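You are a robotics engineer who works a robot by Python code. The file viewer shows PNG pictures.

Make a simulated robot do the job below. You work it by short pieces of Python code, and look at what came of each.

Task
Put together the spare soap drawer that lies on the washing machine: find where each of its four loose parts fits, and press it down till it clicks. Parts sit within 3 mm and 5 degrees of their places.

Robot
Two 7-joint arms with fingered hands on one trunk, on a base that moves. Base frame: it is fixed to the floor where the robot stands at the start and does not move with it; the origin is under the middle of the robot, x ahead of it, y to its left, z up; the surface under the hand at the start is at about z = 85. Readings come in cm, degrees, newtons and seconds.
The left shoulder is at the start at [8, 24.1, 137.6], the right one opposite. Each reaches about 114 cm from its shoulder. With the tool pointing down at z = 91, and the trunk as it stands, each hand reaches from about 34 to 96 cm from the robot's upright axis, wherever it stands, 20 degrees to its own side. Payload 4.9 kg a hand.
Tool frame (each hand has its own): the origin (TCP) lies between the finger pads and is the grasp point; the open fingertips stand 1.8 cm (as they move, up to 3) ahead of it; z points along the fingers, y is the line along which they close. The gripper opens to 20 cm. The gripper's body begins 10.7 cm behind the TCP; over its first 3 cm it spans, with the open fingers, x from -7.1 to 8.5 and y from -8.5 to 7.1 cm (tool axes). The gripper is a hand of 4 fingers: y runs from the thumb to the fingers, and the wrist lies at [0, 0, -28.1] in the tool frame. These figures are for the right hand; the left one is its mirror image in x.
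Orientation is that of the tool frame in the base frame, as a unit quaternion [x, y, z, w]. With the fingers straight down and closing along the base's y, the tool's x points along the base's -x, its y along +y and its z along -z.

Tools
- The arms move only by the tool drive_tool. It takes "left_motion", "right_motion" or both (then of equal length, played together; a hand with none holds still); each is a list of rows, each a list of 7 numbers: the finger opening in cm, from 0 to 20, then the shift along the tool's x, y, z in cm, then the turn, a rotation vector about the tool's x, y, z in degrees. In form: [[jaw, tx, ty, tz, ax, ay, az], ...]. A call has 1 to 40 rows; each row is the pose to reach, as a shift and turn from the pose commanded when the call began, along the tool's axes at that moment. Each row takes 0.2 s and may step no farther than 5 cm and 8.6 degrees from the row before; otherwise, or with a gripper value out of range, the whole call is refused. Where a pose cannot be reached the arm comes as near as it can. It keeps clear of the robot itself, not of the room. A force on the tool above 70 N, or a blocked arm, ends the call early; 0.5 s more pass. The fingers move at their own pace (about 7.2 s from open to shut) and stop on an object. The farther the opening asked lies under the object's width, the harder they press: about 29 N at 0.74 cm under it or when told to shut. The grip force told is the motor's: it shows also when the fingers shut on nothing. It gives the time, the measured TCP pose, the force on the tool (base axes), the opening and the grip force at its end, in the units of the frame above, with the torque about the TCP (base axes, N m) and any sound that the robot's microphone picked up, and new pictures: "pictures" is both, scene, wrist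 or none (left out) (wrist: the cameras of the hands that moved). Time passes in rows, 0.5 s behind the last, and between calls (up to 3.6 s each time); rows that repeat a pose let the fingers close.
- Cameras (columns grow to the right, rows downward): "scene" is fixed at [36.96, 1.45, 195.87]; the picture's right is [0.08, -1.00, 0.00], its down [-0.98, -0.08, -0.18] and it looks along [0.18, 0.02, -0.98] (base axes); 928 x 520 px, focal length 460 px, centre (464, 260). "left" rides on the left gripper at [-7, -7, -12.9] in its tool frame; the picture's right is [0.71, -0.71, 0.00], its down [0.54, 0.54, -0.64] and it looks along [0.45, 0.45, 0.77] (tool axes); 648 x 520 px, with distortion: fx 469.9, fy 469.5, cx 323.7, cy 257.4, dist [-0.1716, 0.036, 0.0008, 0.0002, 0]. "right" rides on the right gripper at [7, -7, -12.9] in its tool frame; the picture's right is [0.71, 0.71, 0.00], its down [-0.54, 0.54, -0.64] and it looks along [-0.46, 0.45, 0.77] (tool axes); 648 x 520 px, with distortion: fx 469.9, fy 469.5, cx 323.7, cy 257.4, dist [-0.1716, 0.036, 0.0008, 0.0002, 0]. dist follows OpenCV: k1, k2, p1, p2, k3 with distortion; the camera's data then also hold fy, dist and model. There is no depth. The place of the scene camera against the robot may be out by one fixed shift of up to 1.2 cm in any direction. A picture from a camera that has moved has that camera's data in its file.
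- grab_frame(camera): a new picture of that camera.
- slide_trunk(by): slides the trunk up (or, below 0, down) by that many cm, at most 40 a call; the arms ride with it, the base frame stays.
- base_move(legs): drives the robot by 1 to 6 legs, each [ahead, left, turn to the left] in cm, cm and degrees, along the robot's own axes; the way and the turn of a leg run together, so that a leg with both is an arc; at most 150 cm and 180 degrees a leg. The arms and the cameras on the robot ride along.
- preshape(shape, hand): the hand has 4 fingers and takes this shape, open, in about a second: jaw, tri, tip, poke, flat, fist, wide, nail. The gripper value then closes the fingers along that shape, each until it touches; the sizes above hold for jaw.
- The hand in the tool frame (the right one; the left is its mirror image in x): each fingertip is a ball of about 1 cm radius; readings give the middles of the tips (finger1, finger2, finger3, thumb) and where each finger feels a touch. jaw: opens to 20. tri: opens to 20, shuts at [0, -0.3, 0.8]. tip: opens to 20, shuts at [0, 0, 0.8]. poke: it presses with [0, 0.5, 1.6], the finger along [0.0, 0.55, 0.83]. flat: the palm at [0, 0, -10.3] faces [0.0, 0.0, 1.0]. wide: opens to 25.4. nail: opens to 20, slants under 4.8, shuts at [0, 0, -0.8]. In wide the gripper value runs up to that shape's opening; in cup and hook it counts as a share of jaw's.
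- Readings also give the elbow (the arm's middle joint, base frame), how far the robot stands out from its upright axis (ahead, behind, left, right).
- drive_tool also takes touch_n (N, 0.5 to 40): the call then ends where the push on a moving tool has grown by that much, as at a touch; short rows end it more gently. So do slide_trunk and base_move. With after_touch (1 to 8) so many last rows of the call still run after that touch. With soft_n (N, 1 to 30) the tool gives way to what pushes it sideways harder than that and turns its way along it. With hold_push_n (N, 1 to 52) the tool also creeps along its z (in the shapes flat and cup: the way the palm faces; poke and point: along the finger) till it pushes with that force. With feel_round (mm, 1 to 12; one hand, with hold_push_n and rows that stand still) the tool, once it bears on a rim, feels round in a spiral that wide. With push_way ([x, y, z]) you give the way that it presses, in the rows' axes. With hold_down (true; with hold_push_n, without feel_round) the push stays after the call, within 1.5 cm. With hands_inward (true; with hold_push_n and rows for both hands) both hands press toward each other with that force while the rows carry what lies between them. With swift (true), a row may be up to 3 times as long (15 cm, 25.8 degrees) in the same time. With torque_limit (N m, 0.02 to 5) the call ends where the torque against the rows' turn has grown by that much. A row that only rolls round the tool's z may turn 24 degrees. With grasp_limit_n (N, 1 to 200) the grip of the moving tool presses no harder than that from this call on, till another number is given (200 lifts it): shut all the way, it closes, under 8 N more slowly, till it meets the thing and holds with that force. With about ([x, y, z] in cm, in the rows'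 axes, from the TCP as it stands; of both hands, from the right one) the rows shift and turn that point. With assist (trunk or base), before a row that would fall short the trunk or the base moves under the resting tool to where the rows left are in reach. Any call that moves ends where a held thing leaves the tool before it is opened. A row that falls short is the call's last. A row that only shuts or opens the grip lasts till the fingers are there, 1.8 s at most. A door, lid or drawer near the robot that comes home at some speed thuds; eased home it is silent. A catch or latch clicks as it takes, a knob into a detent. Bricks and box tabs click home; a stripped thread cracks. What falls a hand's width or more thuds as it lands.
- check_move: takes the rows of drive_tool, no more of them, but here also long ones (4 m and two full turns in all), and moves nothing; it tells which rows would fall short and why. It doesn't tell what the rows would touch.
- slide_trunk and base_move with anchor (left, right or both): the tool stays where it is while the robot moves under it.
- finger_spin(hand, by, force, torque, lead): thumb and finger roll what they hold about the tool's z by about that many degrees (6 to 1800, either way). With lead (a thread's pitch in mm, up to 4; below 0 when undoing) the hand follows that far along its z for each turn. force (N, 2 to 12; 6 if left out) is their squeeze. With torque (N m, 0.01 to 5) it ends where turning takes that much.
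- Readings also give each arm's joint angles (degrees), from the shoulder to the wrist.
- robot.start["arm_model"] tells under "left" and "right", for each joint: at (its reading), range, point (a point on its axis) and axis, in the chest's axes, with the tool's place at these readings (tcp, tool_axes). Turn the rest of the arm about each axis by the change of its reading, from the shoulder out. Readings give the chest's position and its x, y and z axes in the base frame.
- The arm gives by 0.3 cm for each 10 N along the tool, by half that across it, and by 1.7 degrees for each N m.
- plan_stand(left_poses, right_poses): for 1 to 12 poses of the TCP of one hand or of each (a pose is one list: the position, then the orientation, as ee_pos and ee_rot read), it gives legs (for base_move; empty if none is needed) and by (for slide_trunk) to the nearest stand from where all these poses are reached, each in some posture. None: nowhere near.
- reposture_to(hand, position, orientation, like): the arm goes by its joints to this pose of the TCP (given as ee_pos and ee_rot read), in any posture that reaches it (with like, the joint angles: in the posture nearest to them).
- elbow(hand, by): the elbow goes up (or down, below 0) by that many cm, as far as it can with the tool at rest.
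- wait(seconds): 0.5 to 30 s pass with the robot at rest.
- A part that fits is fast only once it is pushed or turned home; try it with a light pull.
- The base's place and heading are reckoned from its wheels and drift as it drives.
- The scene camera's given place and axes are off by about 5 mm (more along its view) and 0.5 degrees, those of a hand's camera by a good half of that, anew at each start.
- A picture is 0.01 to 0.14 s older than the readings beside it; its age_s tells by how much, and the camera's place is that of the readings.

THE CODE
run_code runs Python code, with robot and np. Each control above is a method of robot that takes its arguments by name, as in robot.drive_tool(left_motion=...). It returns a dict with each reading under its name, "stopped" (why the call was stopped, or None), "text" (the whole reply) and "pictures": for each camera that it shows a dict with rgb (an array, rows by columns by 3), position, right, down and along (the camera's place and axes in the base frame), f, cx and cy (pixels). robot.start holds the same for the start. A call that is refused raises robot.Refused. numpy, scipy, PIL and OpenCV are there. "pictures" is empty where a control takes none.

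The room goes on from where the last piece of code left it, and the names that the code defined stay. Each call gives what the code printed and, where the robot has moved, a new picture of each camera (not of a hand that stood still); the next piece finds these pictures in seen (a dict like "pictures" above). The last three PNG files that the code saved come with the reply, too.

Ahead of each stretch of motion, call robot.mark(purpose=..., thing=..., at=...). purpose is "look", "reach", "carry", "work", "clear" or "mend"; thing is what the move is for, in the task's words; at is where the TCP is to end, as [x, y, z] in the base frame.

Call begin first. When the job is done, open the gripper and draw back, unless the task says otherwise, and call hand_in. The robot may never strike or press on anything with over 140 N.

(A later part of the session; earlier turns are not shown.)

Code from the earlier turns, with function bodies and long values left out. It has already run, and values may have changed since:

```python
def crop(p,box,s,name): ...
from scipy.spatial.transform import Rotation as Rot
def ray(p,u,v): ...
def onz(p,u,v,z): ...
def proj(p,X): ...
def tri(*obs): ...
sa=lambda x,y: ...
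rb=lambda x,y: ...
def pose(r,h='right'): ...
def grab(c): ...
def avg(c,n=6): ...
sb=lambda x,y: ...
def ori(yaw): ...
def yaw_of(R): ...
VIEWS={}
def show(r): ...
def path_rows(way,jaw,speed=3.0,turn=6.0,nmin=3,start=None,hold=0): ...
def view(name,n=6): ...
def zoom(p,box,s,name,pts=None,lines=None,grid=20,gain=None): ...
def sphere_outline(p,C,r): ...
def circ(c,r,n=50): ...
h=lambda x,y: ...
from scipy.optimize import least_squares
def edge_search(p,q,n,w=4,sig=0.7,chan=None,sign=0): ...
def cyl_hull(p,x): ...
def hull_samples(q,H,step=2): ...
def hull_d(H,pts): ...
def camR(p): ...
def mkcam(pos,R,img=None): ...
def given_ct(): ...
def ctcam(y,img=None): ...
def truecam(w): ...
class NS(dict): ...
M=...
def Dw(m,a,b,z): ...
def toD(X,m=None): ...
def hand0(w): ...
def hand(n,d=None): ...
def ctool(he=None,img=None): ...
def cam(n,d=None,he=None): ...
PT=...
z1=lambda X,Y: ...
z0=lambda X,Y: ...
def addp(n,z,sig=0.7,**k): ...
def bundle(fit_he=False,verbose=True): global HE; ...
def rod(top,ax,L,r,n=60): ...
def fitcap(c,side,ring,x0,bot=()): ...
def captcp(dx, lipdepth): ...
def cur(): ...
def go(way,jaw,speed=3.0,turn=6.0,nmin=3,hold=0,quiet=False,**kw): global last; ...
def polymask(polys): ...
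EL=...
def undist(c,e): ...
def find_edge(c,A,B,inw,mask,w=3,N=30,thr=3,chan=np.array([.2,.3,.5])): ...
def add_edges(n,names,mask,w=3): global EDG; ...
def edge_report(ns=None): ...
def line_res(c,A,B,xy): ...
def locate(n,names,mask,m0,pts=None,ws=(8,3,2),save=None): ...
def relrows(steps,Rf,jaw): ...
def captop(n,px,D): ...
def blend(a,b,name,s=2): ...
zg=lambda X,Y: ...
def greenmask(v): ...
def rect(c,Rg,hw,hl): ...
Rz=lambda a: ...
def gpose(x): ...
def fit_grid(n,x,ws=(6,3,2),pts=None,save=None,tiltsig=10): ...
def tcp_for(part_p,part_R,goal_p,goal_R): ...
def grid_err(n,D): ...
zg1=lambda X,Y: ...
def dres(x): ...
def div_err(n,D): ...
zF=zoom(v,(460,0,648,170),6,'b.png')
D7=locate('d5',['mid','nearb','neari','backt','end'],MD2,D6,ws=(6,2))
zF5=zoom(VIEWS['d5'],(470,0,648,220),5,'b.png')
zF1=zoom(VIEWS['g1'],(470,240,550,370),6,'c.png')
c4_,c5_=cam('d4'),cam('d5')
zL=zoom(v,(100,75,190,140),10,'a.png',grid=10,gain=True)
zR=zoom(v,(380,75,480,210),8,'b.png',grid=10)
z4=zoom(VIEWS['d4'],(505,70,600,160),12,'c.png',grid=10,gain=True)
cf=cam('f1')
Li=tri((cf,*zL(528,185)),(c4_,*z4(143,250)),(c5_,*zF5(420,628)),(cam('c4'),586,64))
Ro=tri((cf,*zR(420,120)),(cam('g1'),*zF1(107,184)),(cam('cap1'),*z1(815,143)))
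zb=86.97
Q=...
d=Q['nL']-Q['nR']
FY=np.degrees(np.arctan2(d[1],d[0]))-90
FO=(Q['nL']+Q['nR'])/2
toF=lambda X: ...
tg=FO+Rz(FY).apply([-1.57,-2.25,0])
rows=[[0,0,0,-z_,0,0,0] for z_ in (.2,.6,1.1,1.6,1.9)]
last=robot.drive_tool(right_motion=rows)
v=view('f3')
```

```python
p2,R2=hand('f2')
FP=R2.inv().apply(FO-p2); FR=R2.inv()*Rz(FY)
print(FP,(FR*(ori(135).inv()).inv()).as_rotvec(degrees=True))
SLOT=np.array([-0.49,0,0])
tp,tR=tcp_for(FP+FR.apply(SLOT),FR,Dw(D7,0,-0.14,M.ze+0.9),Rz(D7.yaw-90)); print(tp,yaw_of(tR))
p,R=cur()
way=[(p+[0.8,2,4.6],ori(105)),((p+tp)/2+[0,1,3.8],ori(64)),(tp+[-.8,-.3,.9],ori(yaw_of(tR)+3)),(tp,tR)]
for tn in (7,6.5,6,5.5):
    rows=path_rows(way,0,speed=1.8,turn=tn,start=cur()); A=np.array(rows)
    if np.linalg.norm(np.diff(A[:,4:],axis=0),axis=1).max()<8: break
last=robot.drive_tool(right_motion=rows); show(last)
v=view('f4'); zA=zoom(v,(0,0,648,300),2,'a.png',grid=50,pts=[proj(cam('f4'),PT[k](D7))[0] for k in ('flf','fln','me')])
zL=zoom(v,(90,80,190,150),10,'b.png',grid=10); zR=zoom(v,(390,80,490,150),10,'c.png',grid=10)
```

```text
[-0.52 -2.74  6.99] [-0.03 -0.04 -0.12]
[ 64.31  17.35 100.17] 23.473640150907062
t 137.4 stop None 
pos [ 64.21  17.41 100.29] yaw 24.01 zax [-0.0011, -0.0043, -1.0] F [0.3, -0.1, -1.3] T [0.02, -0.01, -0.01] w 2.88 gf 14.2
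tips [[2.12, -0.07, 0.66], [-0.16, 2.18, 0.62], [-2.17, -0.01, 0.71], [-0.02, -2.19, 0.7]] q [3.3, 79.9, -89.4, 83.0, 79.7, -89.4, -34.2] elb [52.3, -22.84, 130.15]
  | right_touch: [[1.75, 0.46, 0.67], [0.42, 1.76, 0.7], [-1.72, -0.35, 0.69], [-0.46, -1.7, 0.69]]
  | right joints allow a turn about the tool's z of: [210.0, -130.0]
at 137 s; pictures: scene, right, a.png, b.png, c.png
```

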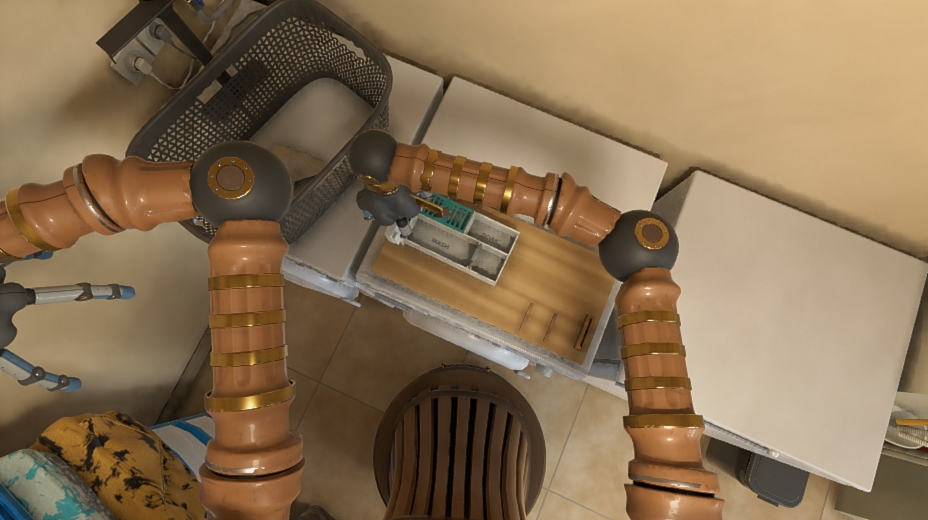

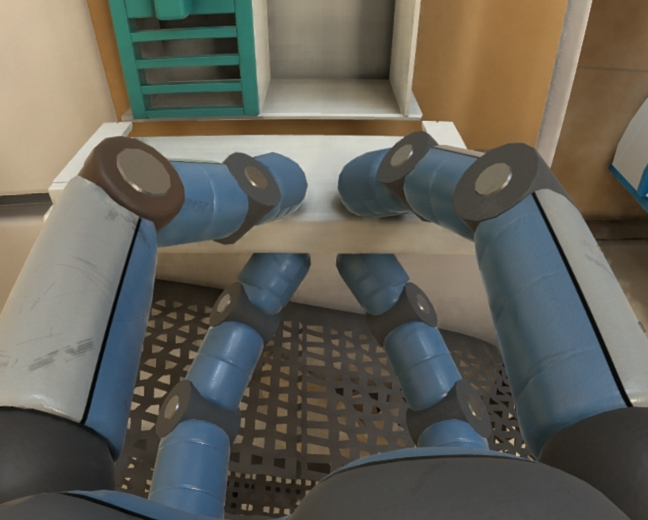

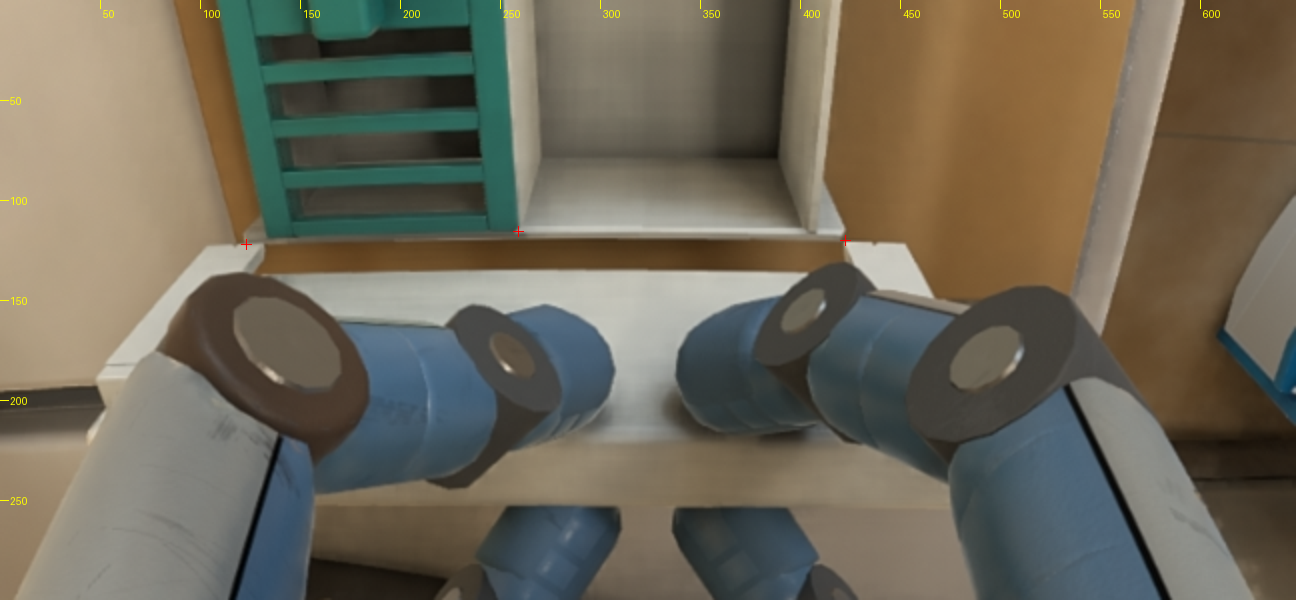

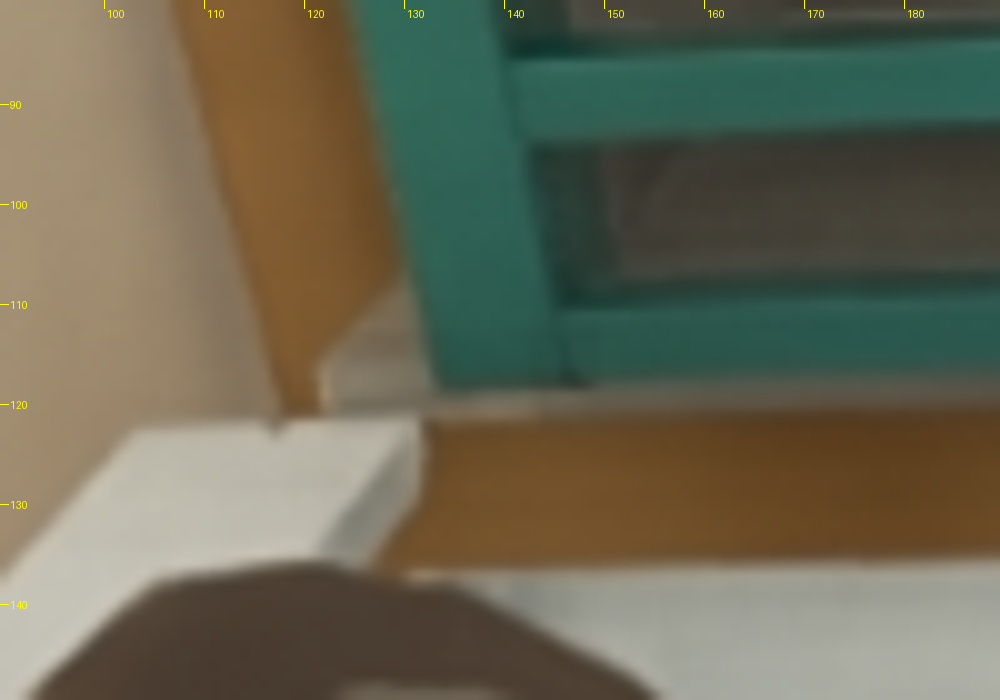

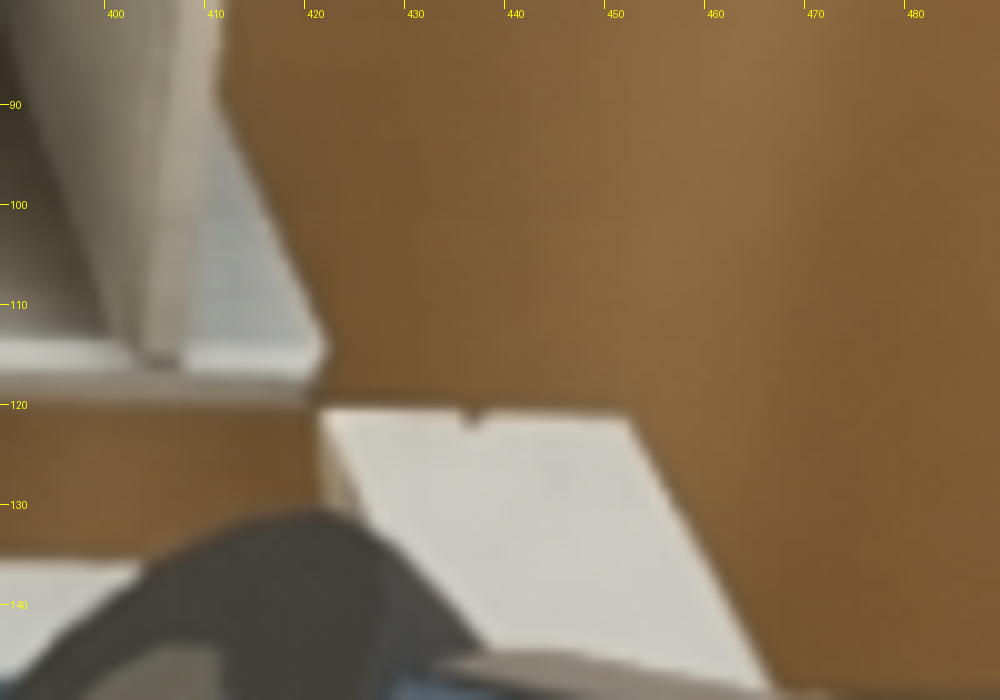

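```python
GRP=np.array([-1.57,-2.25,6.2]); G0=FP+FR.apply(GRP)
def fW(x,k): return G0+x[:3]+(FR*Rot.from_rotvec(x[3:6],degrees=True)).apply(np.array(k,float)-GRP)
MF=polymask([[(0,330),(78,178),(100,138),(140,138),(170,160),(225,162),(240,152),(290,156),(307,185),(295,212),(230,245),(160,248),(122,460),(0,520)],[(338,185),(350,158),(385,147),(420,130),(440,146),(485,152),(525,142),(570,200),(648,350),(648,520),(540,460),(475,240),(410,213),(355,215)],[(252,253),(310,253),(282,330),(235,440),(160,420),(212,305)],[(336,253),(395,253),(437,315),(490,430),(410,430),(368,325)]])
def fit_front(n,x,pts=(),free=(),save=None):
    c=ctool(img=VIEWS[n]); x=np.array(x,float)
    FE=[((-.75,-5.2,0),(-.75,6.2,0),(0,0,1)),((TFX,-7.5,6.48),(TFX,4,6.48),(1,0,0)),((0,7.94,.1),(0,7.94,5.3),(0,-1,0)),((0,-7.94,.1),(0,-7.94,2.2),(0,1,0)),((0,-7.85,0),(0,-7.4,0),(0,0,1)),((0,-7.15,0),(0,-6.7,0),(0,0,1)),((0,7.85,0),(0,7.4,0),(0,0,1))]
    pr=lambda x:np.r_[x[:3]/.06,x[3:]/2]
    pp=lambda x:[(proj(c,fW(x,k))[0]-q)/.5 for k,q in pts]
    if pts: x=least_squares(lambda x:np.concatenate(pp(x)+[pr(x)]),x).x
    for w in (3,2):
        E=[];px=[]
        for A,B,inw in FE:
            e=find_edge(c,fW(x,A),fW(x,B),FR.apply(inw),MF,w,N=20,thr=2)
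            if len(e)>2: E.append((A,B,undist(c,e),.3*np.sqrt(len(e)))); px+=list(e)
        f=least_squares(lambda x:np.concatenate([line_res(c,fW(x,A),fW(x,B),xy)/s for A,B,xy,s in E]+pp(x)+[pr(x)]),x,loss='soft_l1',f_scale=1); x=f.x
    print(n,'front',x,'sd',np.sqrt(np.diag(np.linalg.inv(f.jac.T@f.jac))),[(len(xy),round(float(np.median(line_res(c,fW(x,A),fW(x,B),xy))),2)) for A,B,xy,s in E],np.round(np.ravel(pp(x))*.5,1))
    return x
o,d=ray(cam('f2'),324,253.6); TFX=toF(o+d*(86.97+6.48-o[2])/d[2])[0]; print(TFX)
fit_front('f2',np.zeros(6))
FX=fit_front('f4',np.zeros(6),pts=[((0,7.27,0),zL(170,424)),((0,-7.27,0),zR(473,412)),((0,6.62,0),zL(421,418)),((0,-6.62,0),zR(318,408)),((0,7.94,0),zL(135,428)),((0,-7.94,0),zR(628,416))])
EL['flvf']=(lambda m:(Dw(m,m.fl,-m.te,m.zt-1.3),Dw(m,m.fl,-m.te,m.zt-.3)),(-1,0,0))
D8=locate('f4',['end','nearo','flv','flvf'],MF,D7,ws=(4,2))
def front_err(n,D):
    p,R=hand(n)
    for s in (1,-1): print('slot mouth',toD(p+R.apply(fW(FX,(-.49,7.27*s,0))),D)-[7.27*s,-.14,M.ze])
    print('rot',(Rz(D.yaw-90).inv()*R*FR*Rot.from_rotvec(FX[3:],degrees=True)).as_rotvec(degrees=True))
front_err('f4',D8)
c=cam('f4'); print([toD(onz(c,*q,z),D8) for q,z in [(zL(318,365),92.15),(zR(330,345),92.15),(zR(308,403),92.4),(zR(312,375),92.4)]])
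```

```text
-2.761768474500992
f2 front [ 0.02 -0.02  0.02 -0.84  2.58  1.11] sd [0.06 0.05 0.05 0.73 0.28 0.48] [(6, -0.19), (8, 0.04), (20, -0.12), (12, 0.27)] []
f4 front [ 0.04  0.17 -0.29 -0.01  0.11 -0.58] sd [0.06 0.04 0.05 0.48 0.43 0.22] [(19, -0.59), (19, 0.03), (19, -0.22), (20, 0.04), (20, 0.07), (20, -0.15)] [10.2  0.   0.4  0.  -1.5  0.1  1.6 -0.   0.1  0.2 -0.5  0.1]
drawer [ 66.14  15.61 -21.41  -0.06   0.01   0.  ] end:28 0.04/0.34 nearo:5 0.00/0.08 flv:23 0.03/0.32 flvf:30 0.08/0.20
slot mouth [-0.37  0.1   1.19]
slot mouth [-0.37  0.12  1.19]
rot [ 0.01 -0.04 -0.1 ]
[array([ 7.22, -0.27, 92.15]), array([-7.23, -0.27, 92.15]), array([-7.11, -0.08, 92.4 ]), array([-7.11, -0.22, 92.4 ])]
at 137 s; pictures: none, as the robot has not moved
```

```python
zL2=zoom(VIEWS['f2'],(40,110,150,215),8,'b.png',grid=10,gain=True); zR2=zoom(VIEWS['f2'],(390,100,490,160),10,'c.png',grid=10)
for n in ('f1','f2','f3'):
    c=cam(n); e=find_edge(c,Dw(D8,-M.W,-22,M.zt),Dw(D8,-M.W,-8,M.zt),Rz(D8.yaw).apply([1,0,0]),MF*0,w=6); E_=np.array([toD(onz(c,*q,M.zt),D8) for q in e]); print(n,hand(n)[0],'wall a',np.polyfit(E_[:,1]+17,E_[:,0],1).round(3).tolist())
c=cam('f2')
for q in [(423.3,117.7),(453.5,118.5),(135,126.5),(324,134.3)]: print(q,toF(onz(c,*q,86.97)))
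print([toD(onz(cam(n),*q,M.zt),D8) for n,q in [('f1',(466,13.8)),('f2',(499.8,40)),('f3',(484,23.8))]])
print([onz(cam(n),*q,87.55) for n,q in [('f2',(624.5,165)),('f3',(609.5,147.5))]])
```

```text
f1 [47.23  2.77 97.58] wall a [0.002, -6.538]
f2 [47.13  2.8  93.96] wall a [-0.0, -6.682]
f3 [47.12  2.89 95.66] wall a [0.002, -6.62]
(423.3, 117.7) [-0.14 -6.85  0.  ]
(453.5, 118.5) [-0.15 -8.25  0.  ]
(135, 126.5) [-0.4  6.4  0. ]
(324, 134.3) [-1.   -2.37  0.  ]
[array([ -6.55, -24.18,  92.25]), array([ -6.69, -24.33,  92.25]), array([ -6.63, -24.23,  92.25])]
[array([ 41.34, -10.99,  87.55]), array([ 41.39, -10.93,  87.55])]
at 137 s; pictures: b.png, c.png
```

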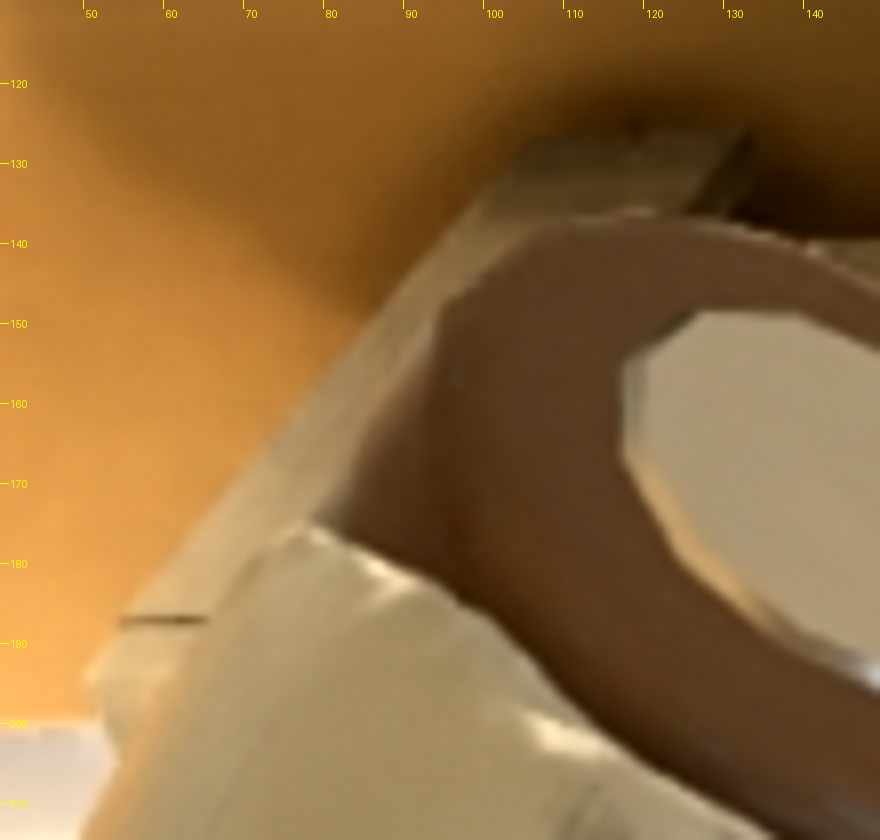

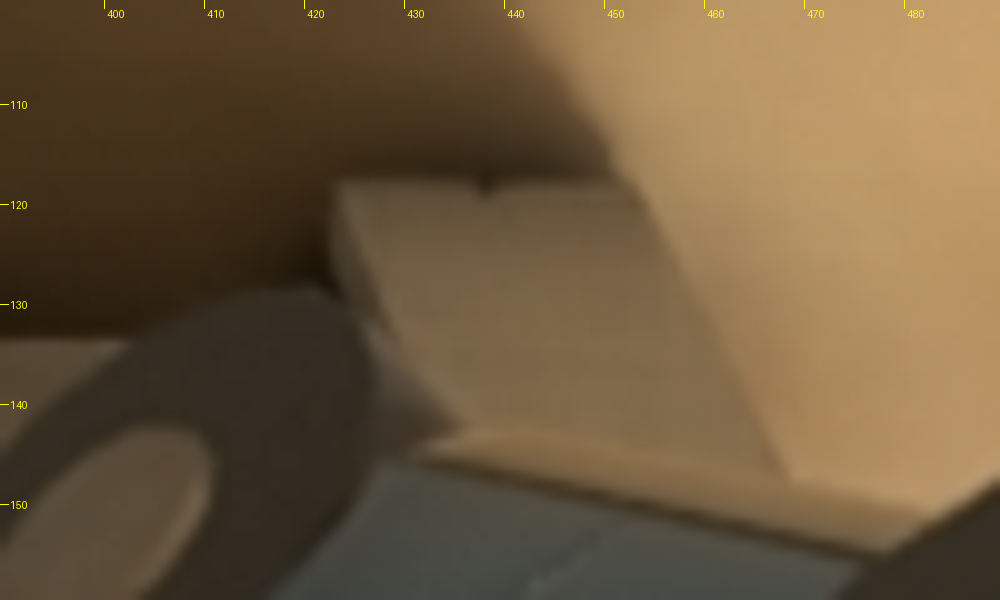

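```python
TFX=-2.43
G0=FP+FR.apply(GRP+[-.15,-.15,.15])
FPTS=[((0,7.27,0),zL(274,424)),((0,-7.27,0),zR(473,412)),((0,6.62,0),zL(421,418)),((0,-6.62,0),zR(318,408)),((0,7.94,0),zL(135,428)),((0,-7.94,0),zR(628,416))]
FX=fit_front('f4',np.zeros(6),pts=FPTS)
front_err('f4',D8)
p,R=hand('f4')
for z in (93.2,93.35): print(z,[toD(onz(cam('f4'),*q,z),D8) for k,q in FPTS[:2]],toD(onz(cam('f4'),300,135.2,z),D8))
```

```text
f4 front [ 0.07 -0.02 -0.11  0.21  0.35 -0.69] sd [0.03 0.03 0.02 0.27 0.18 0.13] [(19, -0.6), (5, -0.13), (19, 0.12), (19, -0.24), (20, 0.06), (20, 0.09), (20, -0.07)] [ 0.1 -0.   0.3  0.  -1.2  0.   1.6 -0.   0.4  0.1 -0.7  0.1]
slot mouth [-0.38  0.1   1.19]
slot mouth [-0.38  0.15  1.13]
rot [ 0.23  0.2  -0.21]
93.2 [array([ 7.02, -0.42, 93.2 ]), array([-7.69, -0.39, 93.2 ])] [-1.48  0.42 93.2 ]
93.35 [array([ 6.95, -0.48, 93.35]), array([-7.65, -0.46, 93.35])] [-1.49  0.35 93.35]
at 137 s; pictures: none, as the robot has not moved
```

```python
tp,tR=tcp_for(fW(FX,SLOT),FR*Rot.from_rotvec(FX[3:],degrees=True),Dw(D8,0,-0.15,M.ze),Rz(D8.yaw-90))
p,R=cur(); Q=R.inv(); rv=(Q*tR).as_rotvec(degrees=True)
rows=[[0,*Q.apply(tp+[0,0,z_]-p),*rv] for z_ in (1.05,.85,.6,.4,.2,0,-.25,-.6,-1.0,-1.5,-2.0,-2.5,-3.0,-3.5,-4.0,-4.4,-4.7,-4.95,-5.15,-5.25,-5.25,-5.25)]
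rows[0]=[0]+[.55*a for a in rows[0][1:]]
last=robot.drive_tool(right_motion=rows,touch_n=4); show(last)
v=view('f5'); zA=zoom(v,(0,0,648,300),2,'a.png',grid=50)
```

```text
t 141.6 stop stopped in row 19 (right hand): the force on the tool changed by as much as was asked; the commanded pose now lies on the row's line, as far along as the tool got 
pos [64.59 17.3  94.38] yaw 23.9 zax [-0.0031, -0.0047, -1.0] F [-1.1, -0.1, 0.3] T [-0.01, 0.04, -0.07] w 2.97 gf 13.7
tips [[2.12, -0.07, 0.66], [-0.16, 2.18, 0.62], [-2.17, -0.01, 0.71], [-0.02, -2.19, 0.7]] q [2.9, 76.1, -92.0, 80.0, 76.5, -85.9, -36.0] elb [51.33, -22.24, 126.94]
  | right_touch: [[1.67, 0.43, 0.84], [0.4, 1.71, 0.73], [-1.68, -0.43, 0.72], [-0.53, -1.77, 0.74]]
  | right joints allow a turn about the tool's z of: [230.0, -130.0]
  | stopped in row 19 (right hand): the force on the tool changed by as much as was asked; the commanded pose now lies on the row's line, as far along as the tool got
at 142 s; pictures: scene, right, a.png
```

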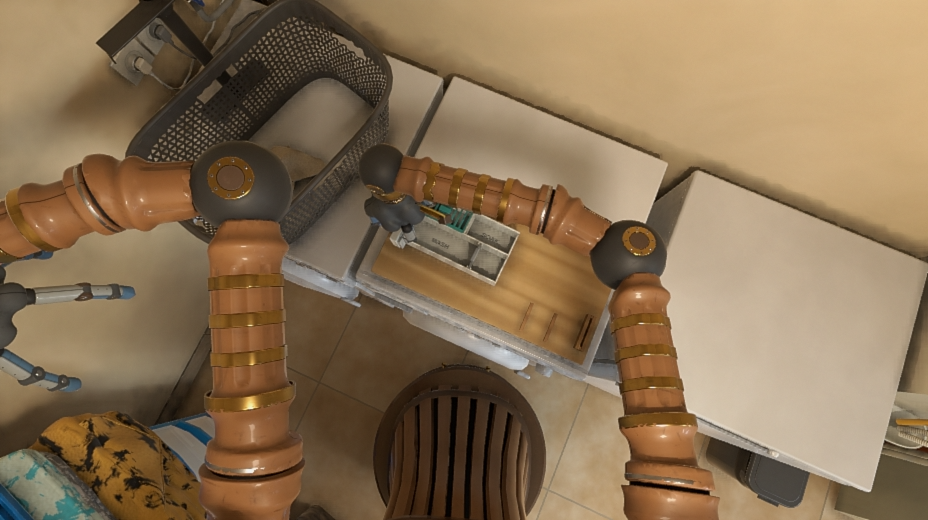

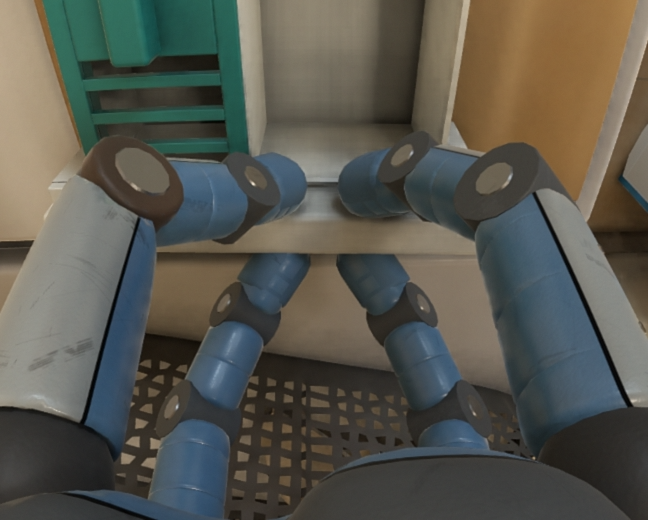

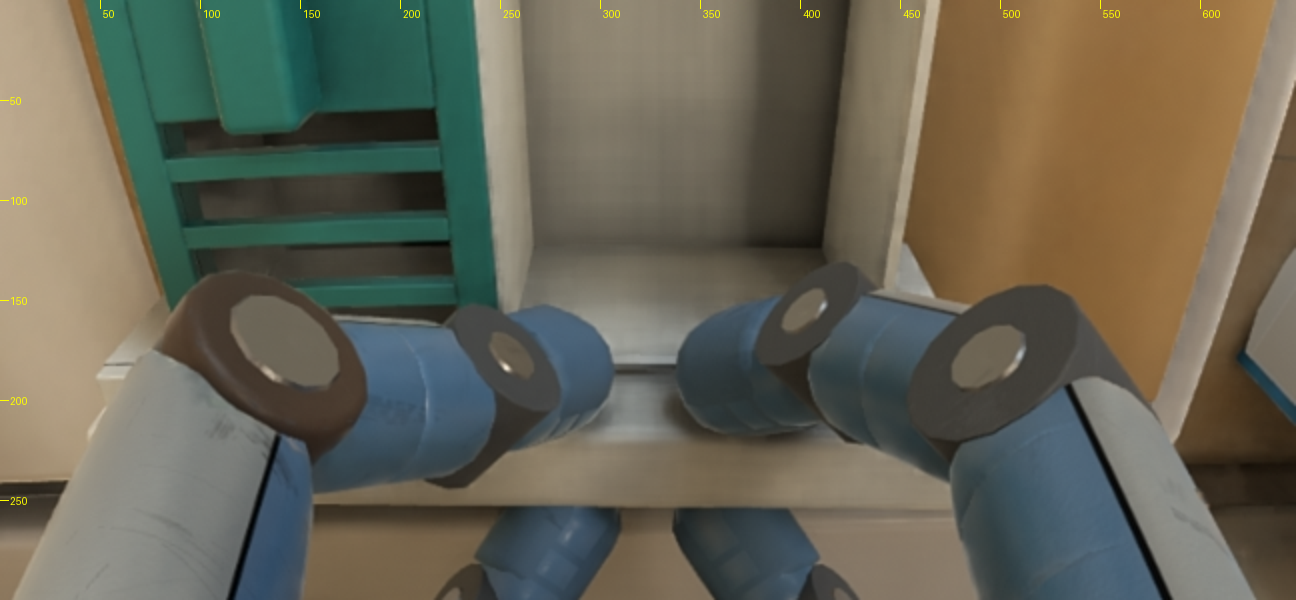

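```python
robot.mark(purpose='work',thing='front panel of the soap drawer',at=[64.59,17.3,93.85])
rows=[[0,0,0,z_,0,0,0] for z_ in (.15,.3,.45,.6,.75,.85,.85,.85)]
last=robot.drive_tool(right_motion=rows,touch_n=22); show(last)
va=v=view('f6'); blend(VIEWS['f5'],v,'a.png')
```

```text
t 143.7 stop None 
pos [64.64 17.22 94.31] yaw 23.9 zax [-0.0066, -0.0075, -0.9999] F [-2.5, -2.0, 15.5] T [-0.12, 0.24, -0.04] w 3.0 gf 13.6
tips [[2.07, 0.05, 0.68], [-0.16, 2.18, 0.62], [-2.18, 0.03, 0.71], [-0.02, -2.19, 0.7]] q [2.6, 75.9, -91.8, 79.3, 76.6, -86.0, -36.5] elb [51.49, -21.84, 126.67]
  | right_mean force: [-1.87, -1.67, 15.5]
  | right_touch: [[1.86, 0.43, 1.29], [0.45, 1.68, 0.73], [-1.71, -0.35, 0.69], [-0.43, -1.75, 0.82]]
  | right joints allow a turn about the tool's z of: [230.0, -130.0]
at 144 s; pictures: scene, a.png
```

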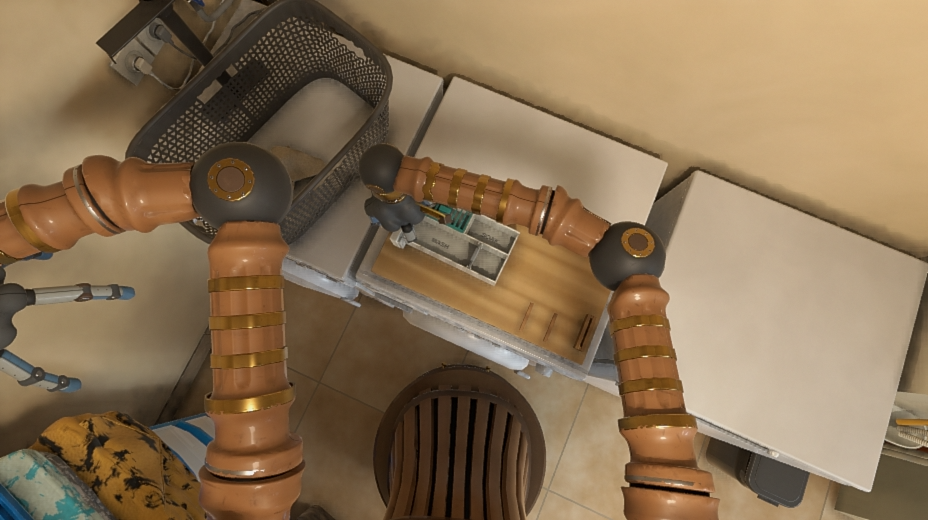

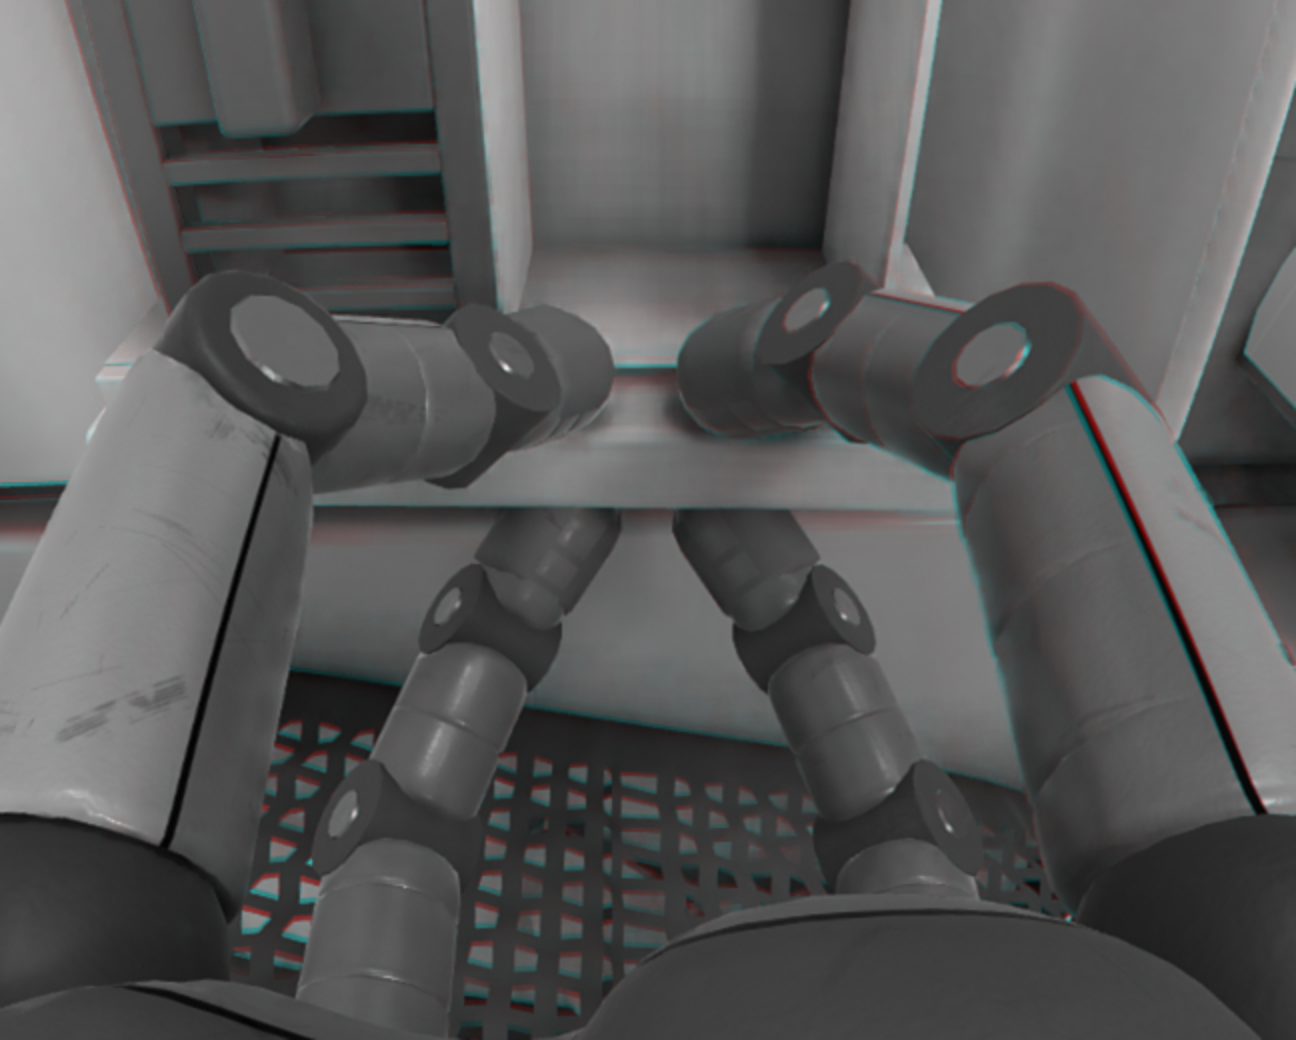

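```python
last=robot.drive_tool(right_motion=[[0,0,0,-.4,0,0,0],[0,0,0,-.85,0,0,0],[4.1,0,0,-.85,0,0,0]]); show(last)
v=view('f7'); blend(VIEWS['f5'],v,'a.png')
```

```text
t 145.4 stop None 
pos [64.54 17.23 94.44] yaw 24.01 zax [-0.0046, -0.0071, -1.0] F [-1.0, -0.1, 1.2] T [0.0, -0.04, 0.0] w 4.2 gf 0.0
tips [[2.63, -0.03, 0.71], [-0.11, 2.73, 0.7], [-2.79, 0.1, 0.75], [-0.04, -2.83, 0.61]] q [2.9, 76.0, -91.7, 80.0, 76.3, -86.1, -36.1] elb [51.44, -21.83, 126.71]
  | right_touch: [-, -, -, [-0.58, -3.19, 1.61]]
  | right joints allow a turn about the tool's z of: [230.0, -130.0]
at 145 s; pictures: scene, right, a.png
```

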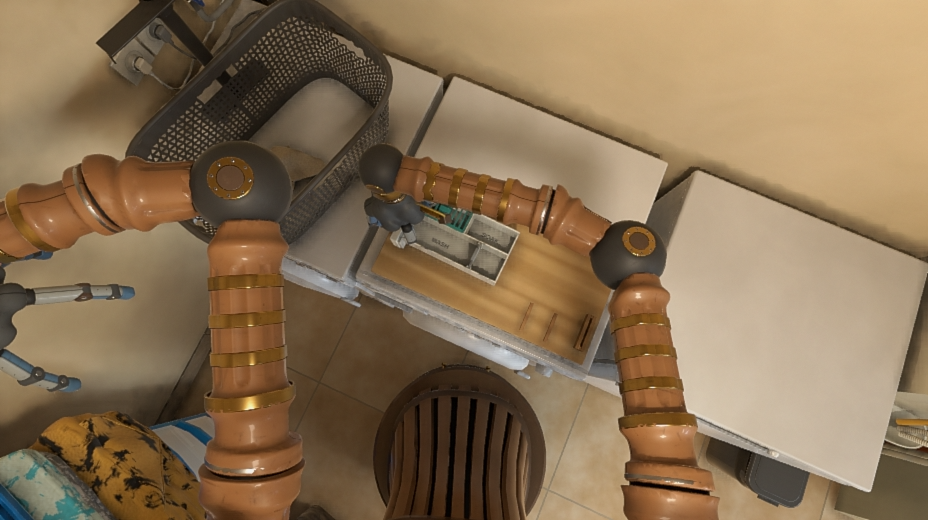

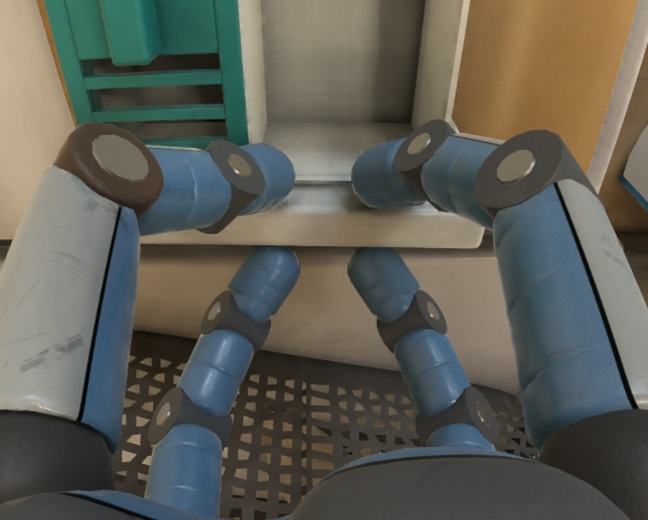

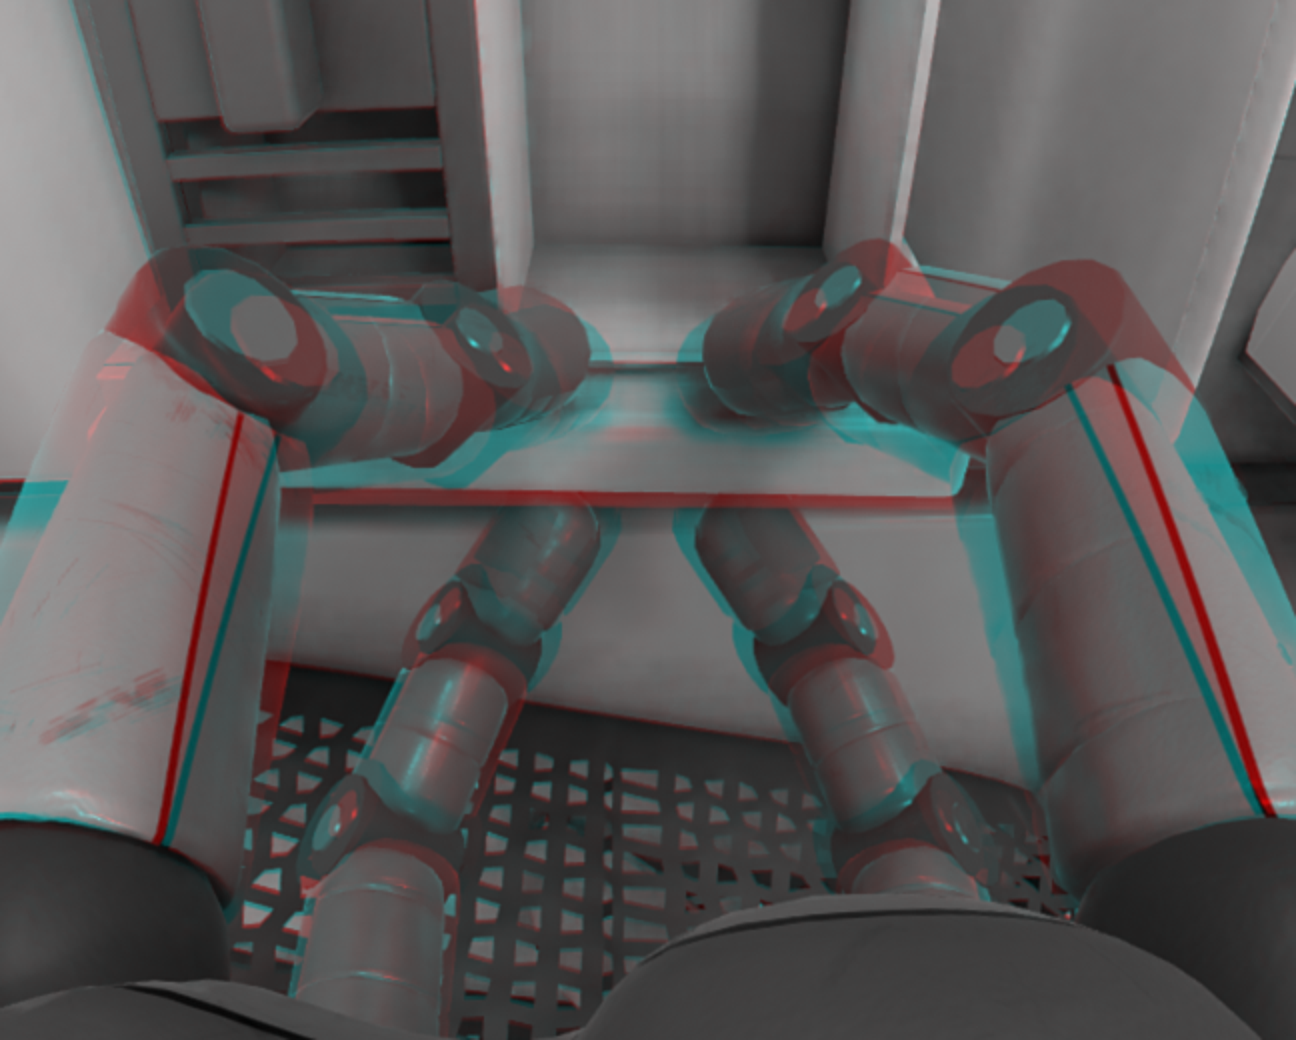

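```python
rows=[[4.1,0,0,-.2,0,0,0],[0,0,0,-.2,0,0,0],[0,0,0,-.2,0,0,0]]+[[0,0,0,z_,0,0,0] for z_ in (0,.2,.35,.45,.45,.45)]
last=robot.drive_tool(right_motion=rows,grasp_limit_n=14); show(last)
va=v=view('f8'); blend(VIEWS['f7'],v,'a.png')
```

```text
t 148.2 stop None 
pos [64.63 17.38 94.33] yaw 23.9 zax [-0.005, -0.0052, -1.0] F [-2.2, -1.1, 9.0] T [-0.07, 0.05, -0.05] w 2.92 gf 14.7
tips [[2.09, -0.17, 0.59], [-0.19, 2.08, 0.76], [-2.09, 0.04, 0.7], [0.11, -2.25, 0.77]] q [2.7, 75.8, -91.7, 79.6, 76.1, -86.1, -36.3] elb [51.52, -22.11, 126.44]
  | right_mean force: [-2.29, -0.37, 8.03]
  | right_touch: [[1.74, 0.34, 0.88], [0.35, 1.73, 0.75], [-1.59, -0.39, 0.72], [-0.5, -1.81, 0.82]]
  | right joints allow a turn about the tool's z of: [230.0, -130.0]
  | heard: snap
at 148 s; pictures: scene, right, a.png
```

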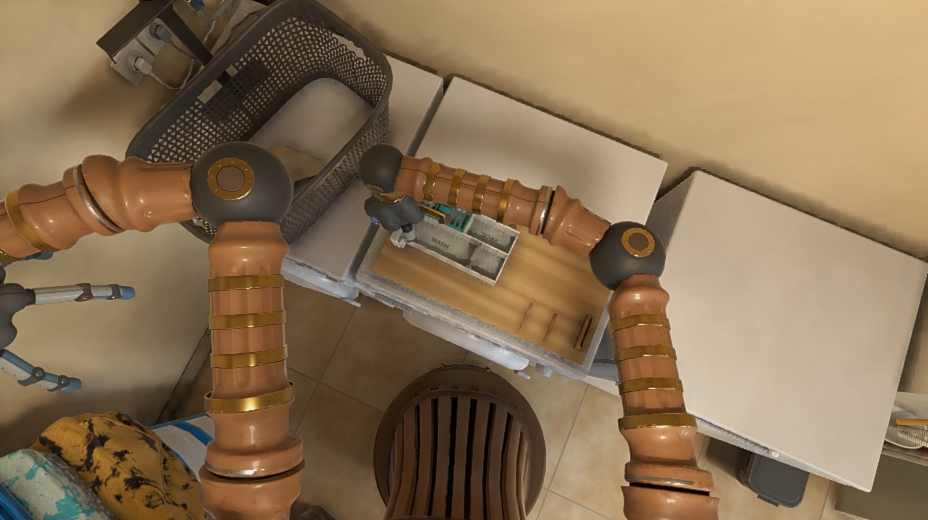

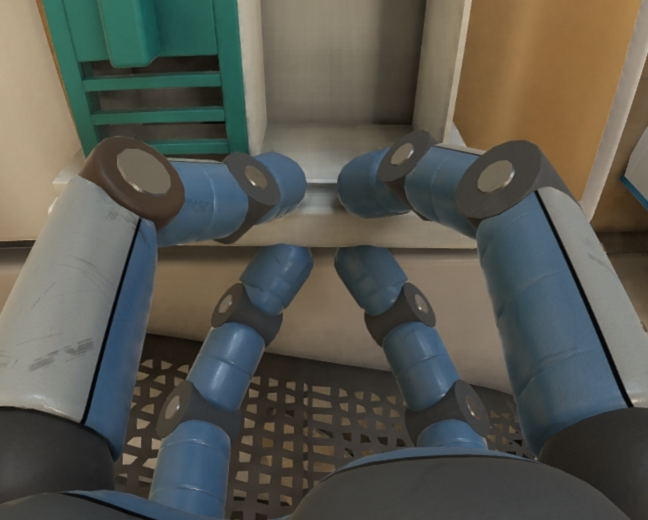

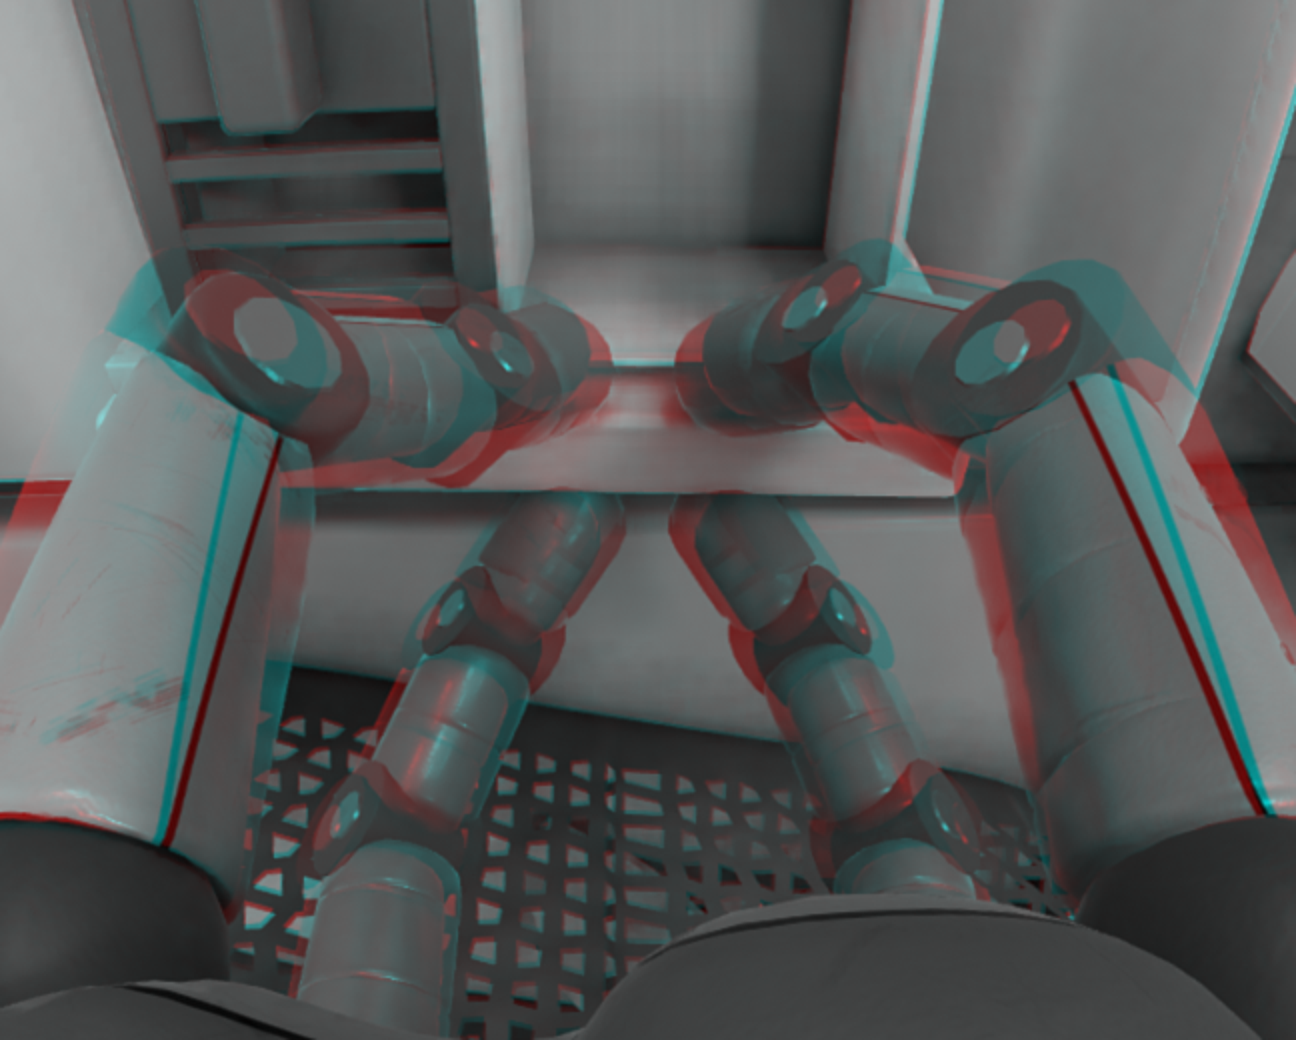

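```python
rows=[[0,0,0,z_,0,0,0] for z_ in (-.3,-.6,-.85,-1.05,-1.05,-1.05,-1.05)]
last=robot.drive_tool(right_motion=rows); show(last)
v=view('f9'); blend(va,v,'a.png')
```

```text
t 149.7 stop None 
pos [64.58 17.14 94.91] yaw 23.9 zax [-0.0035, -0.0028, -1.0] F [-0.4, -0.6, -2.5] T [0.01, -0.05, -0.01] w 2.88 gf 13.8
tips [[2.17, -0.12, 0.68], [-0.11, 2.15, 0.66], [-2.09, 0.04, 0.7], [0.11, -2.25, 0.77]] q [3.1, 76.0, -91.3, 80.5, 76.2, -86.5, -36.0] elb [51.6, -22.2, 126.73]
  | right_mean force: [0.07, -0.45, -1.96]
  | right_touch: [[1.73, 0.4, 0.79], [0.35, 1.66, 0.65], [-1.55, -0.42, 0.67], [-0.53, -1.8, 0.63]]
  | right joints allow a turn about the tool's z of: [230.0, -130.0]
at 150 s; pictures: scene, right, a.png
```

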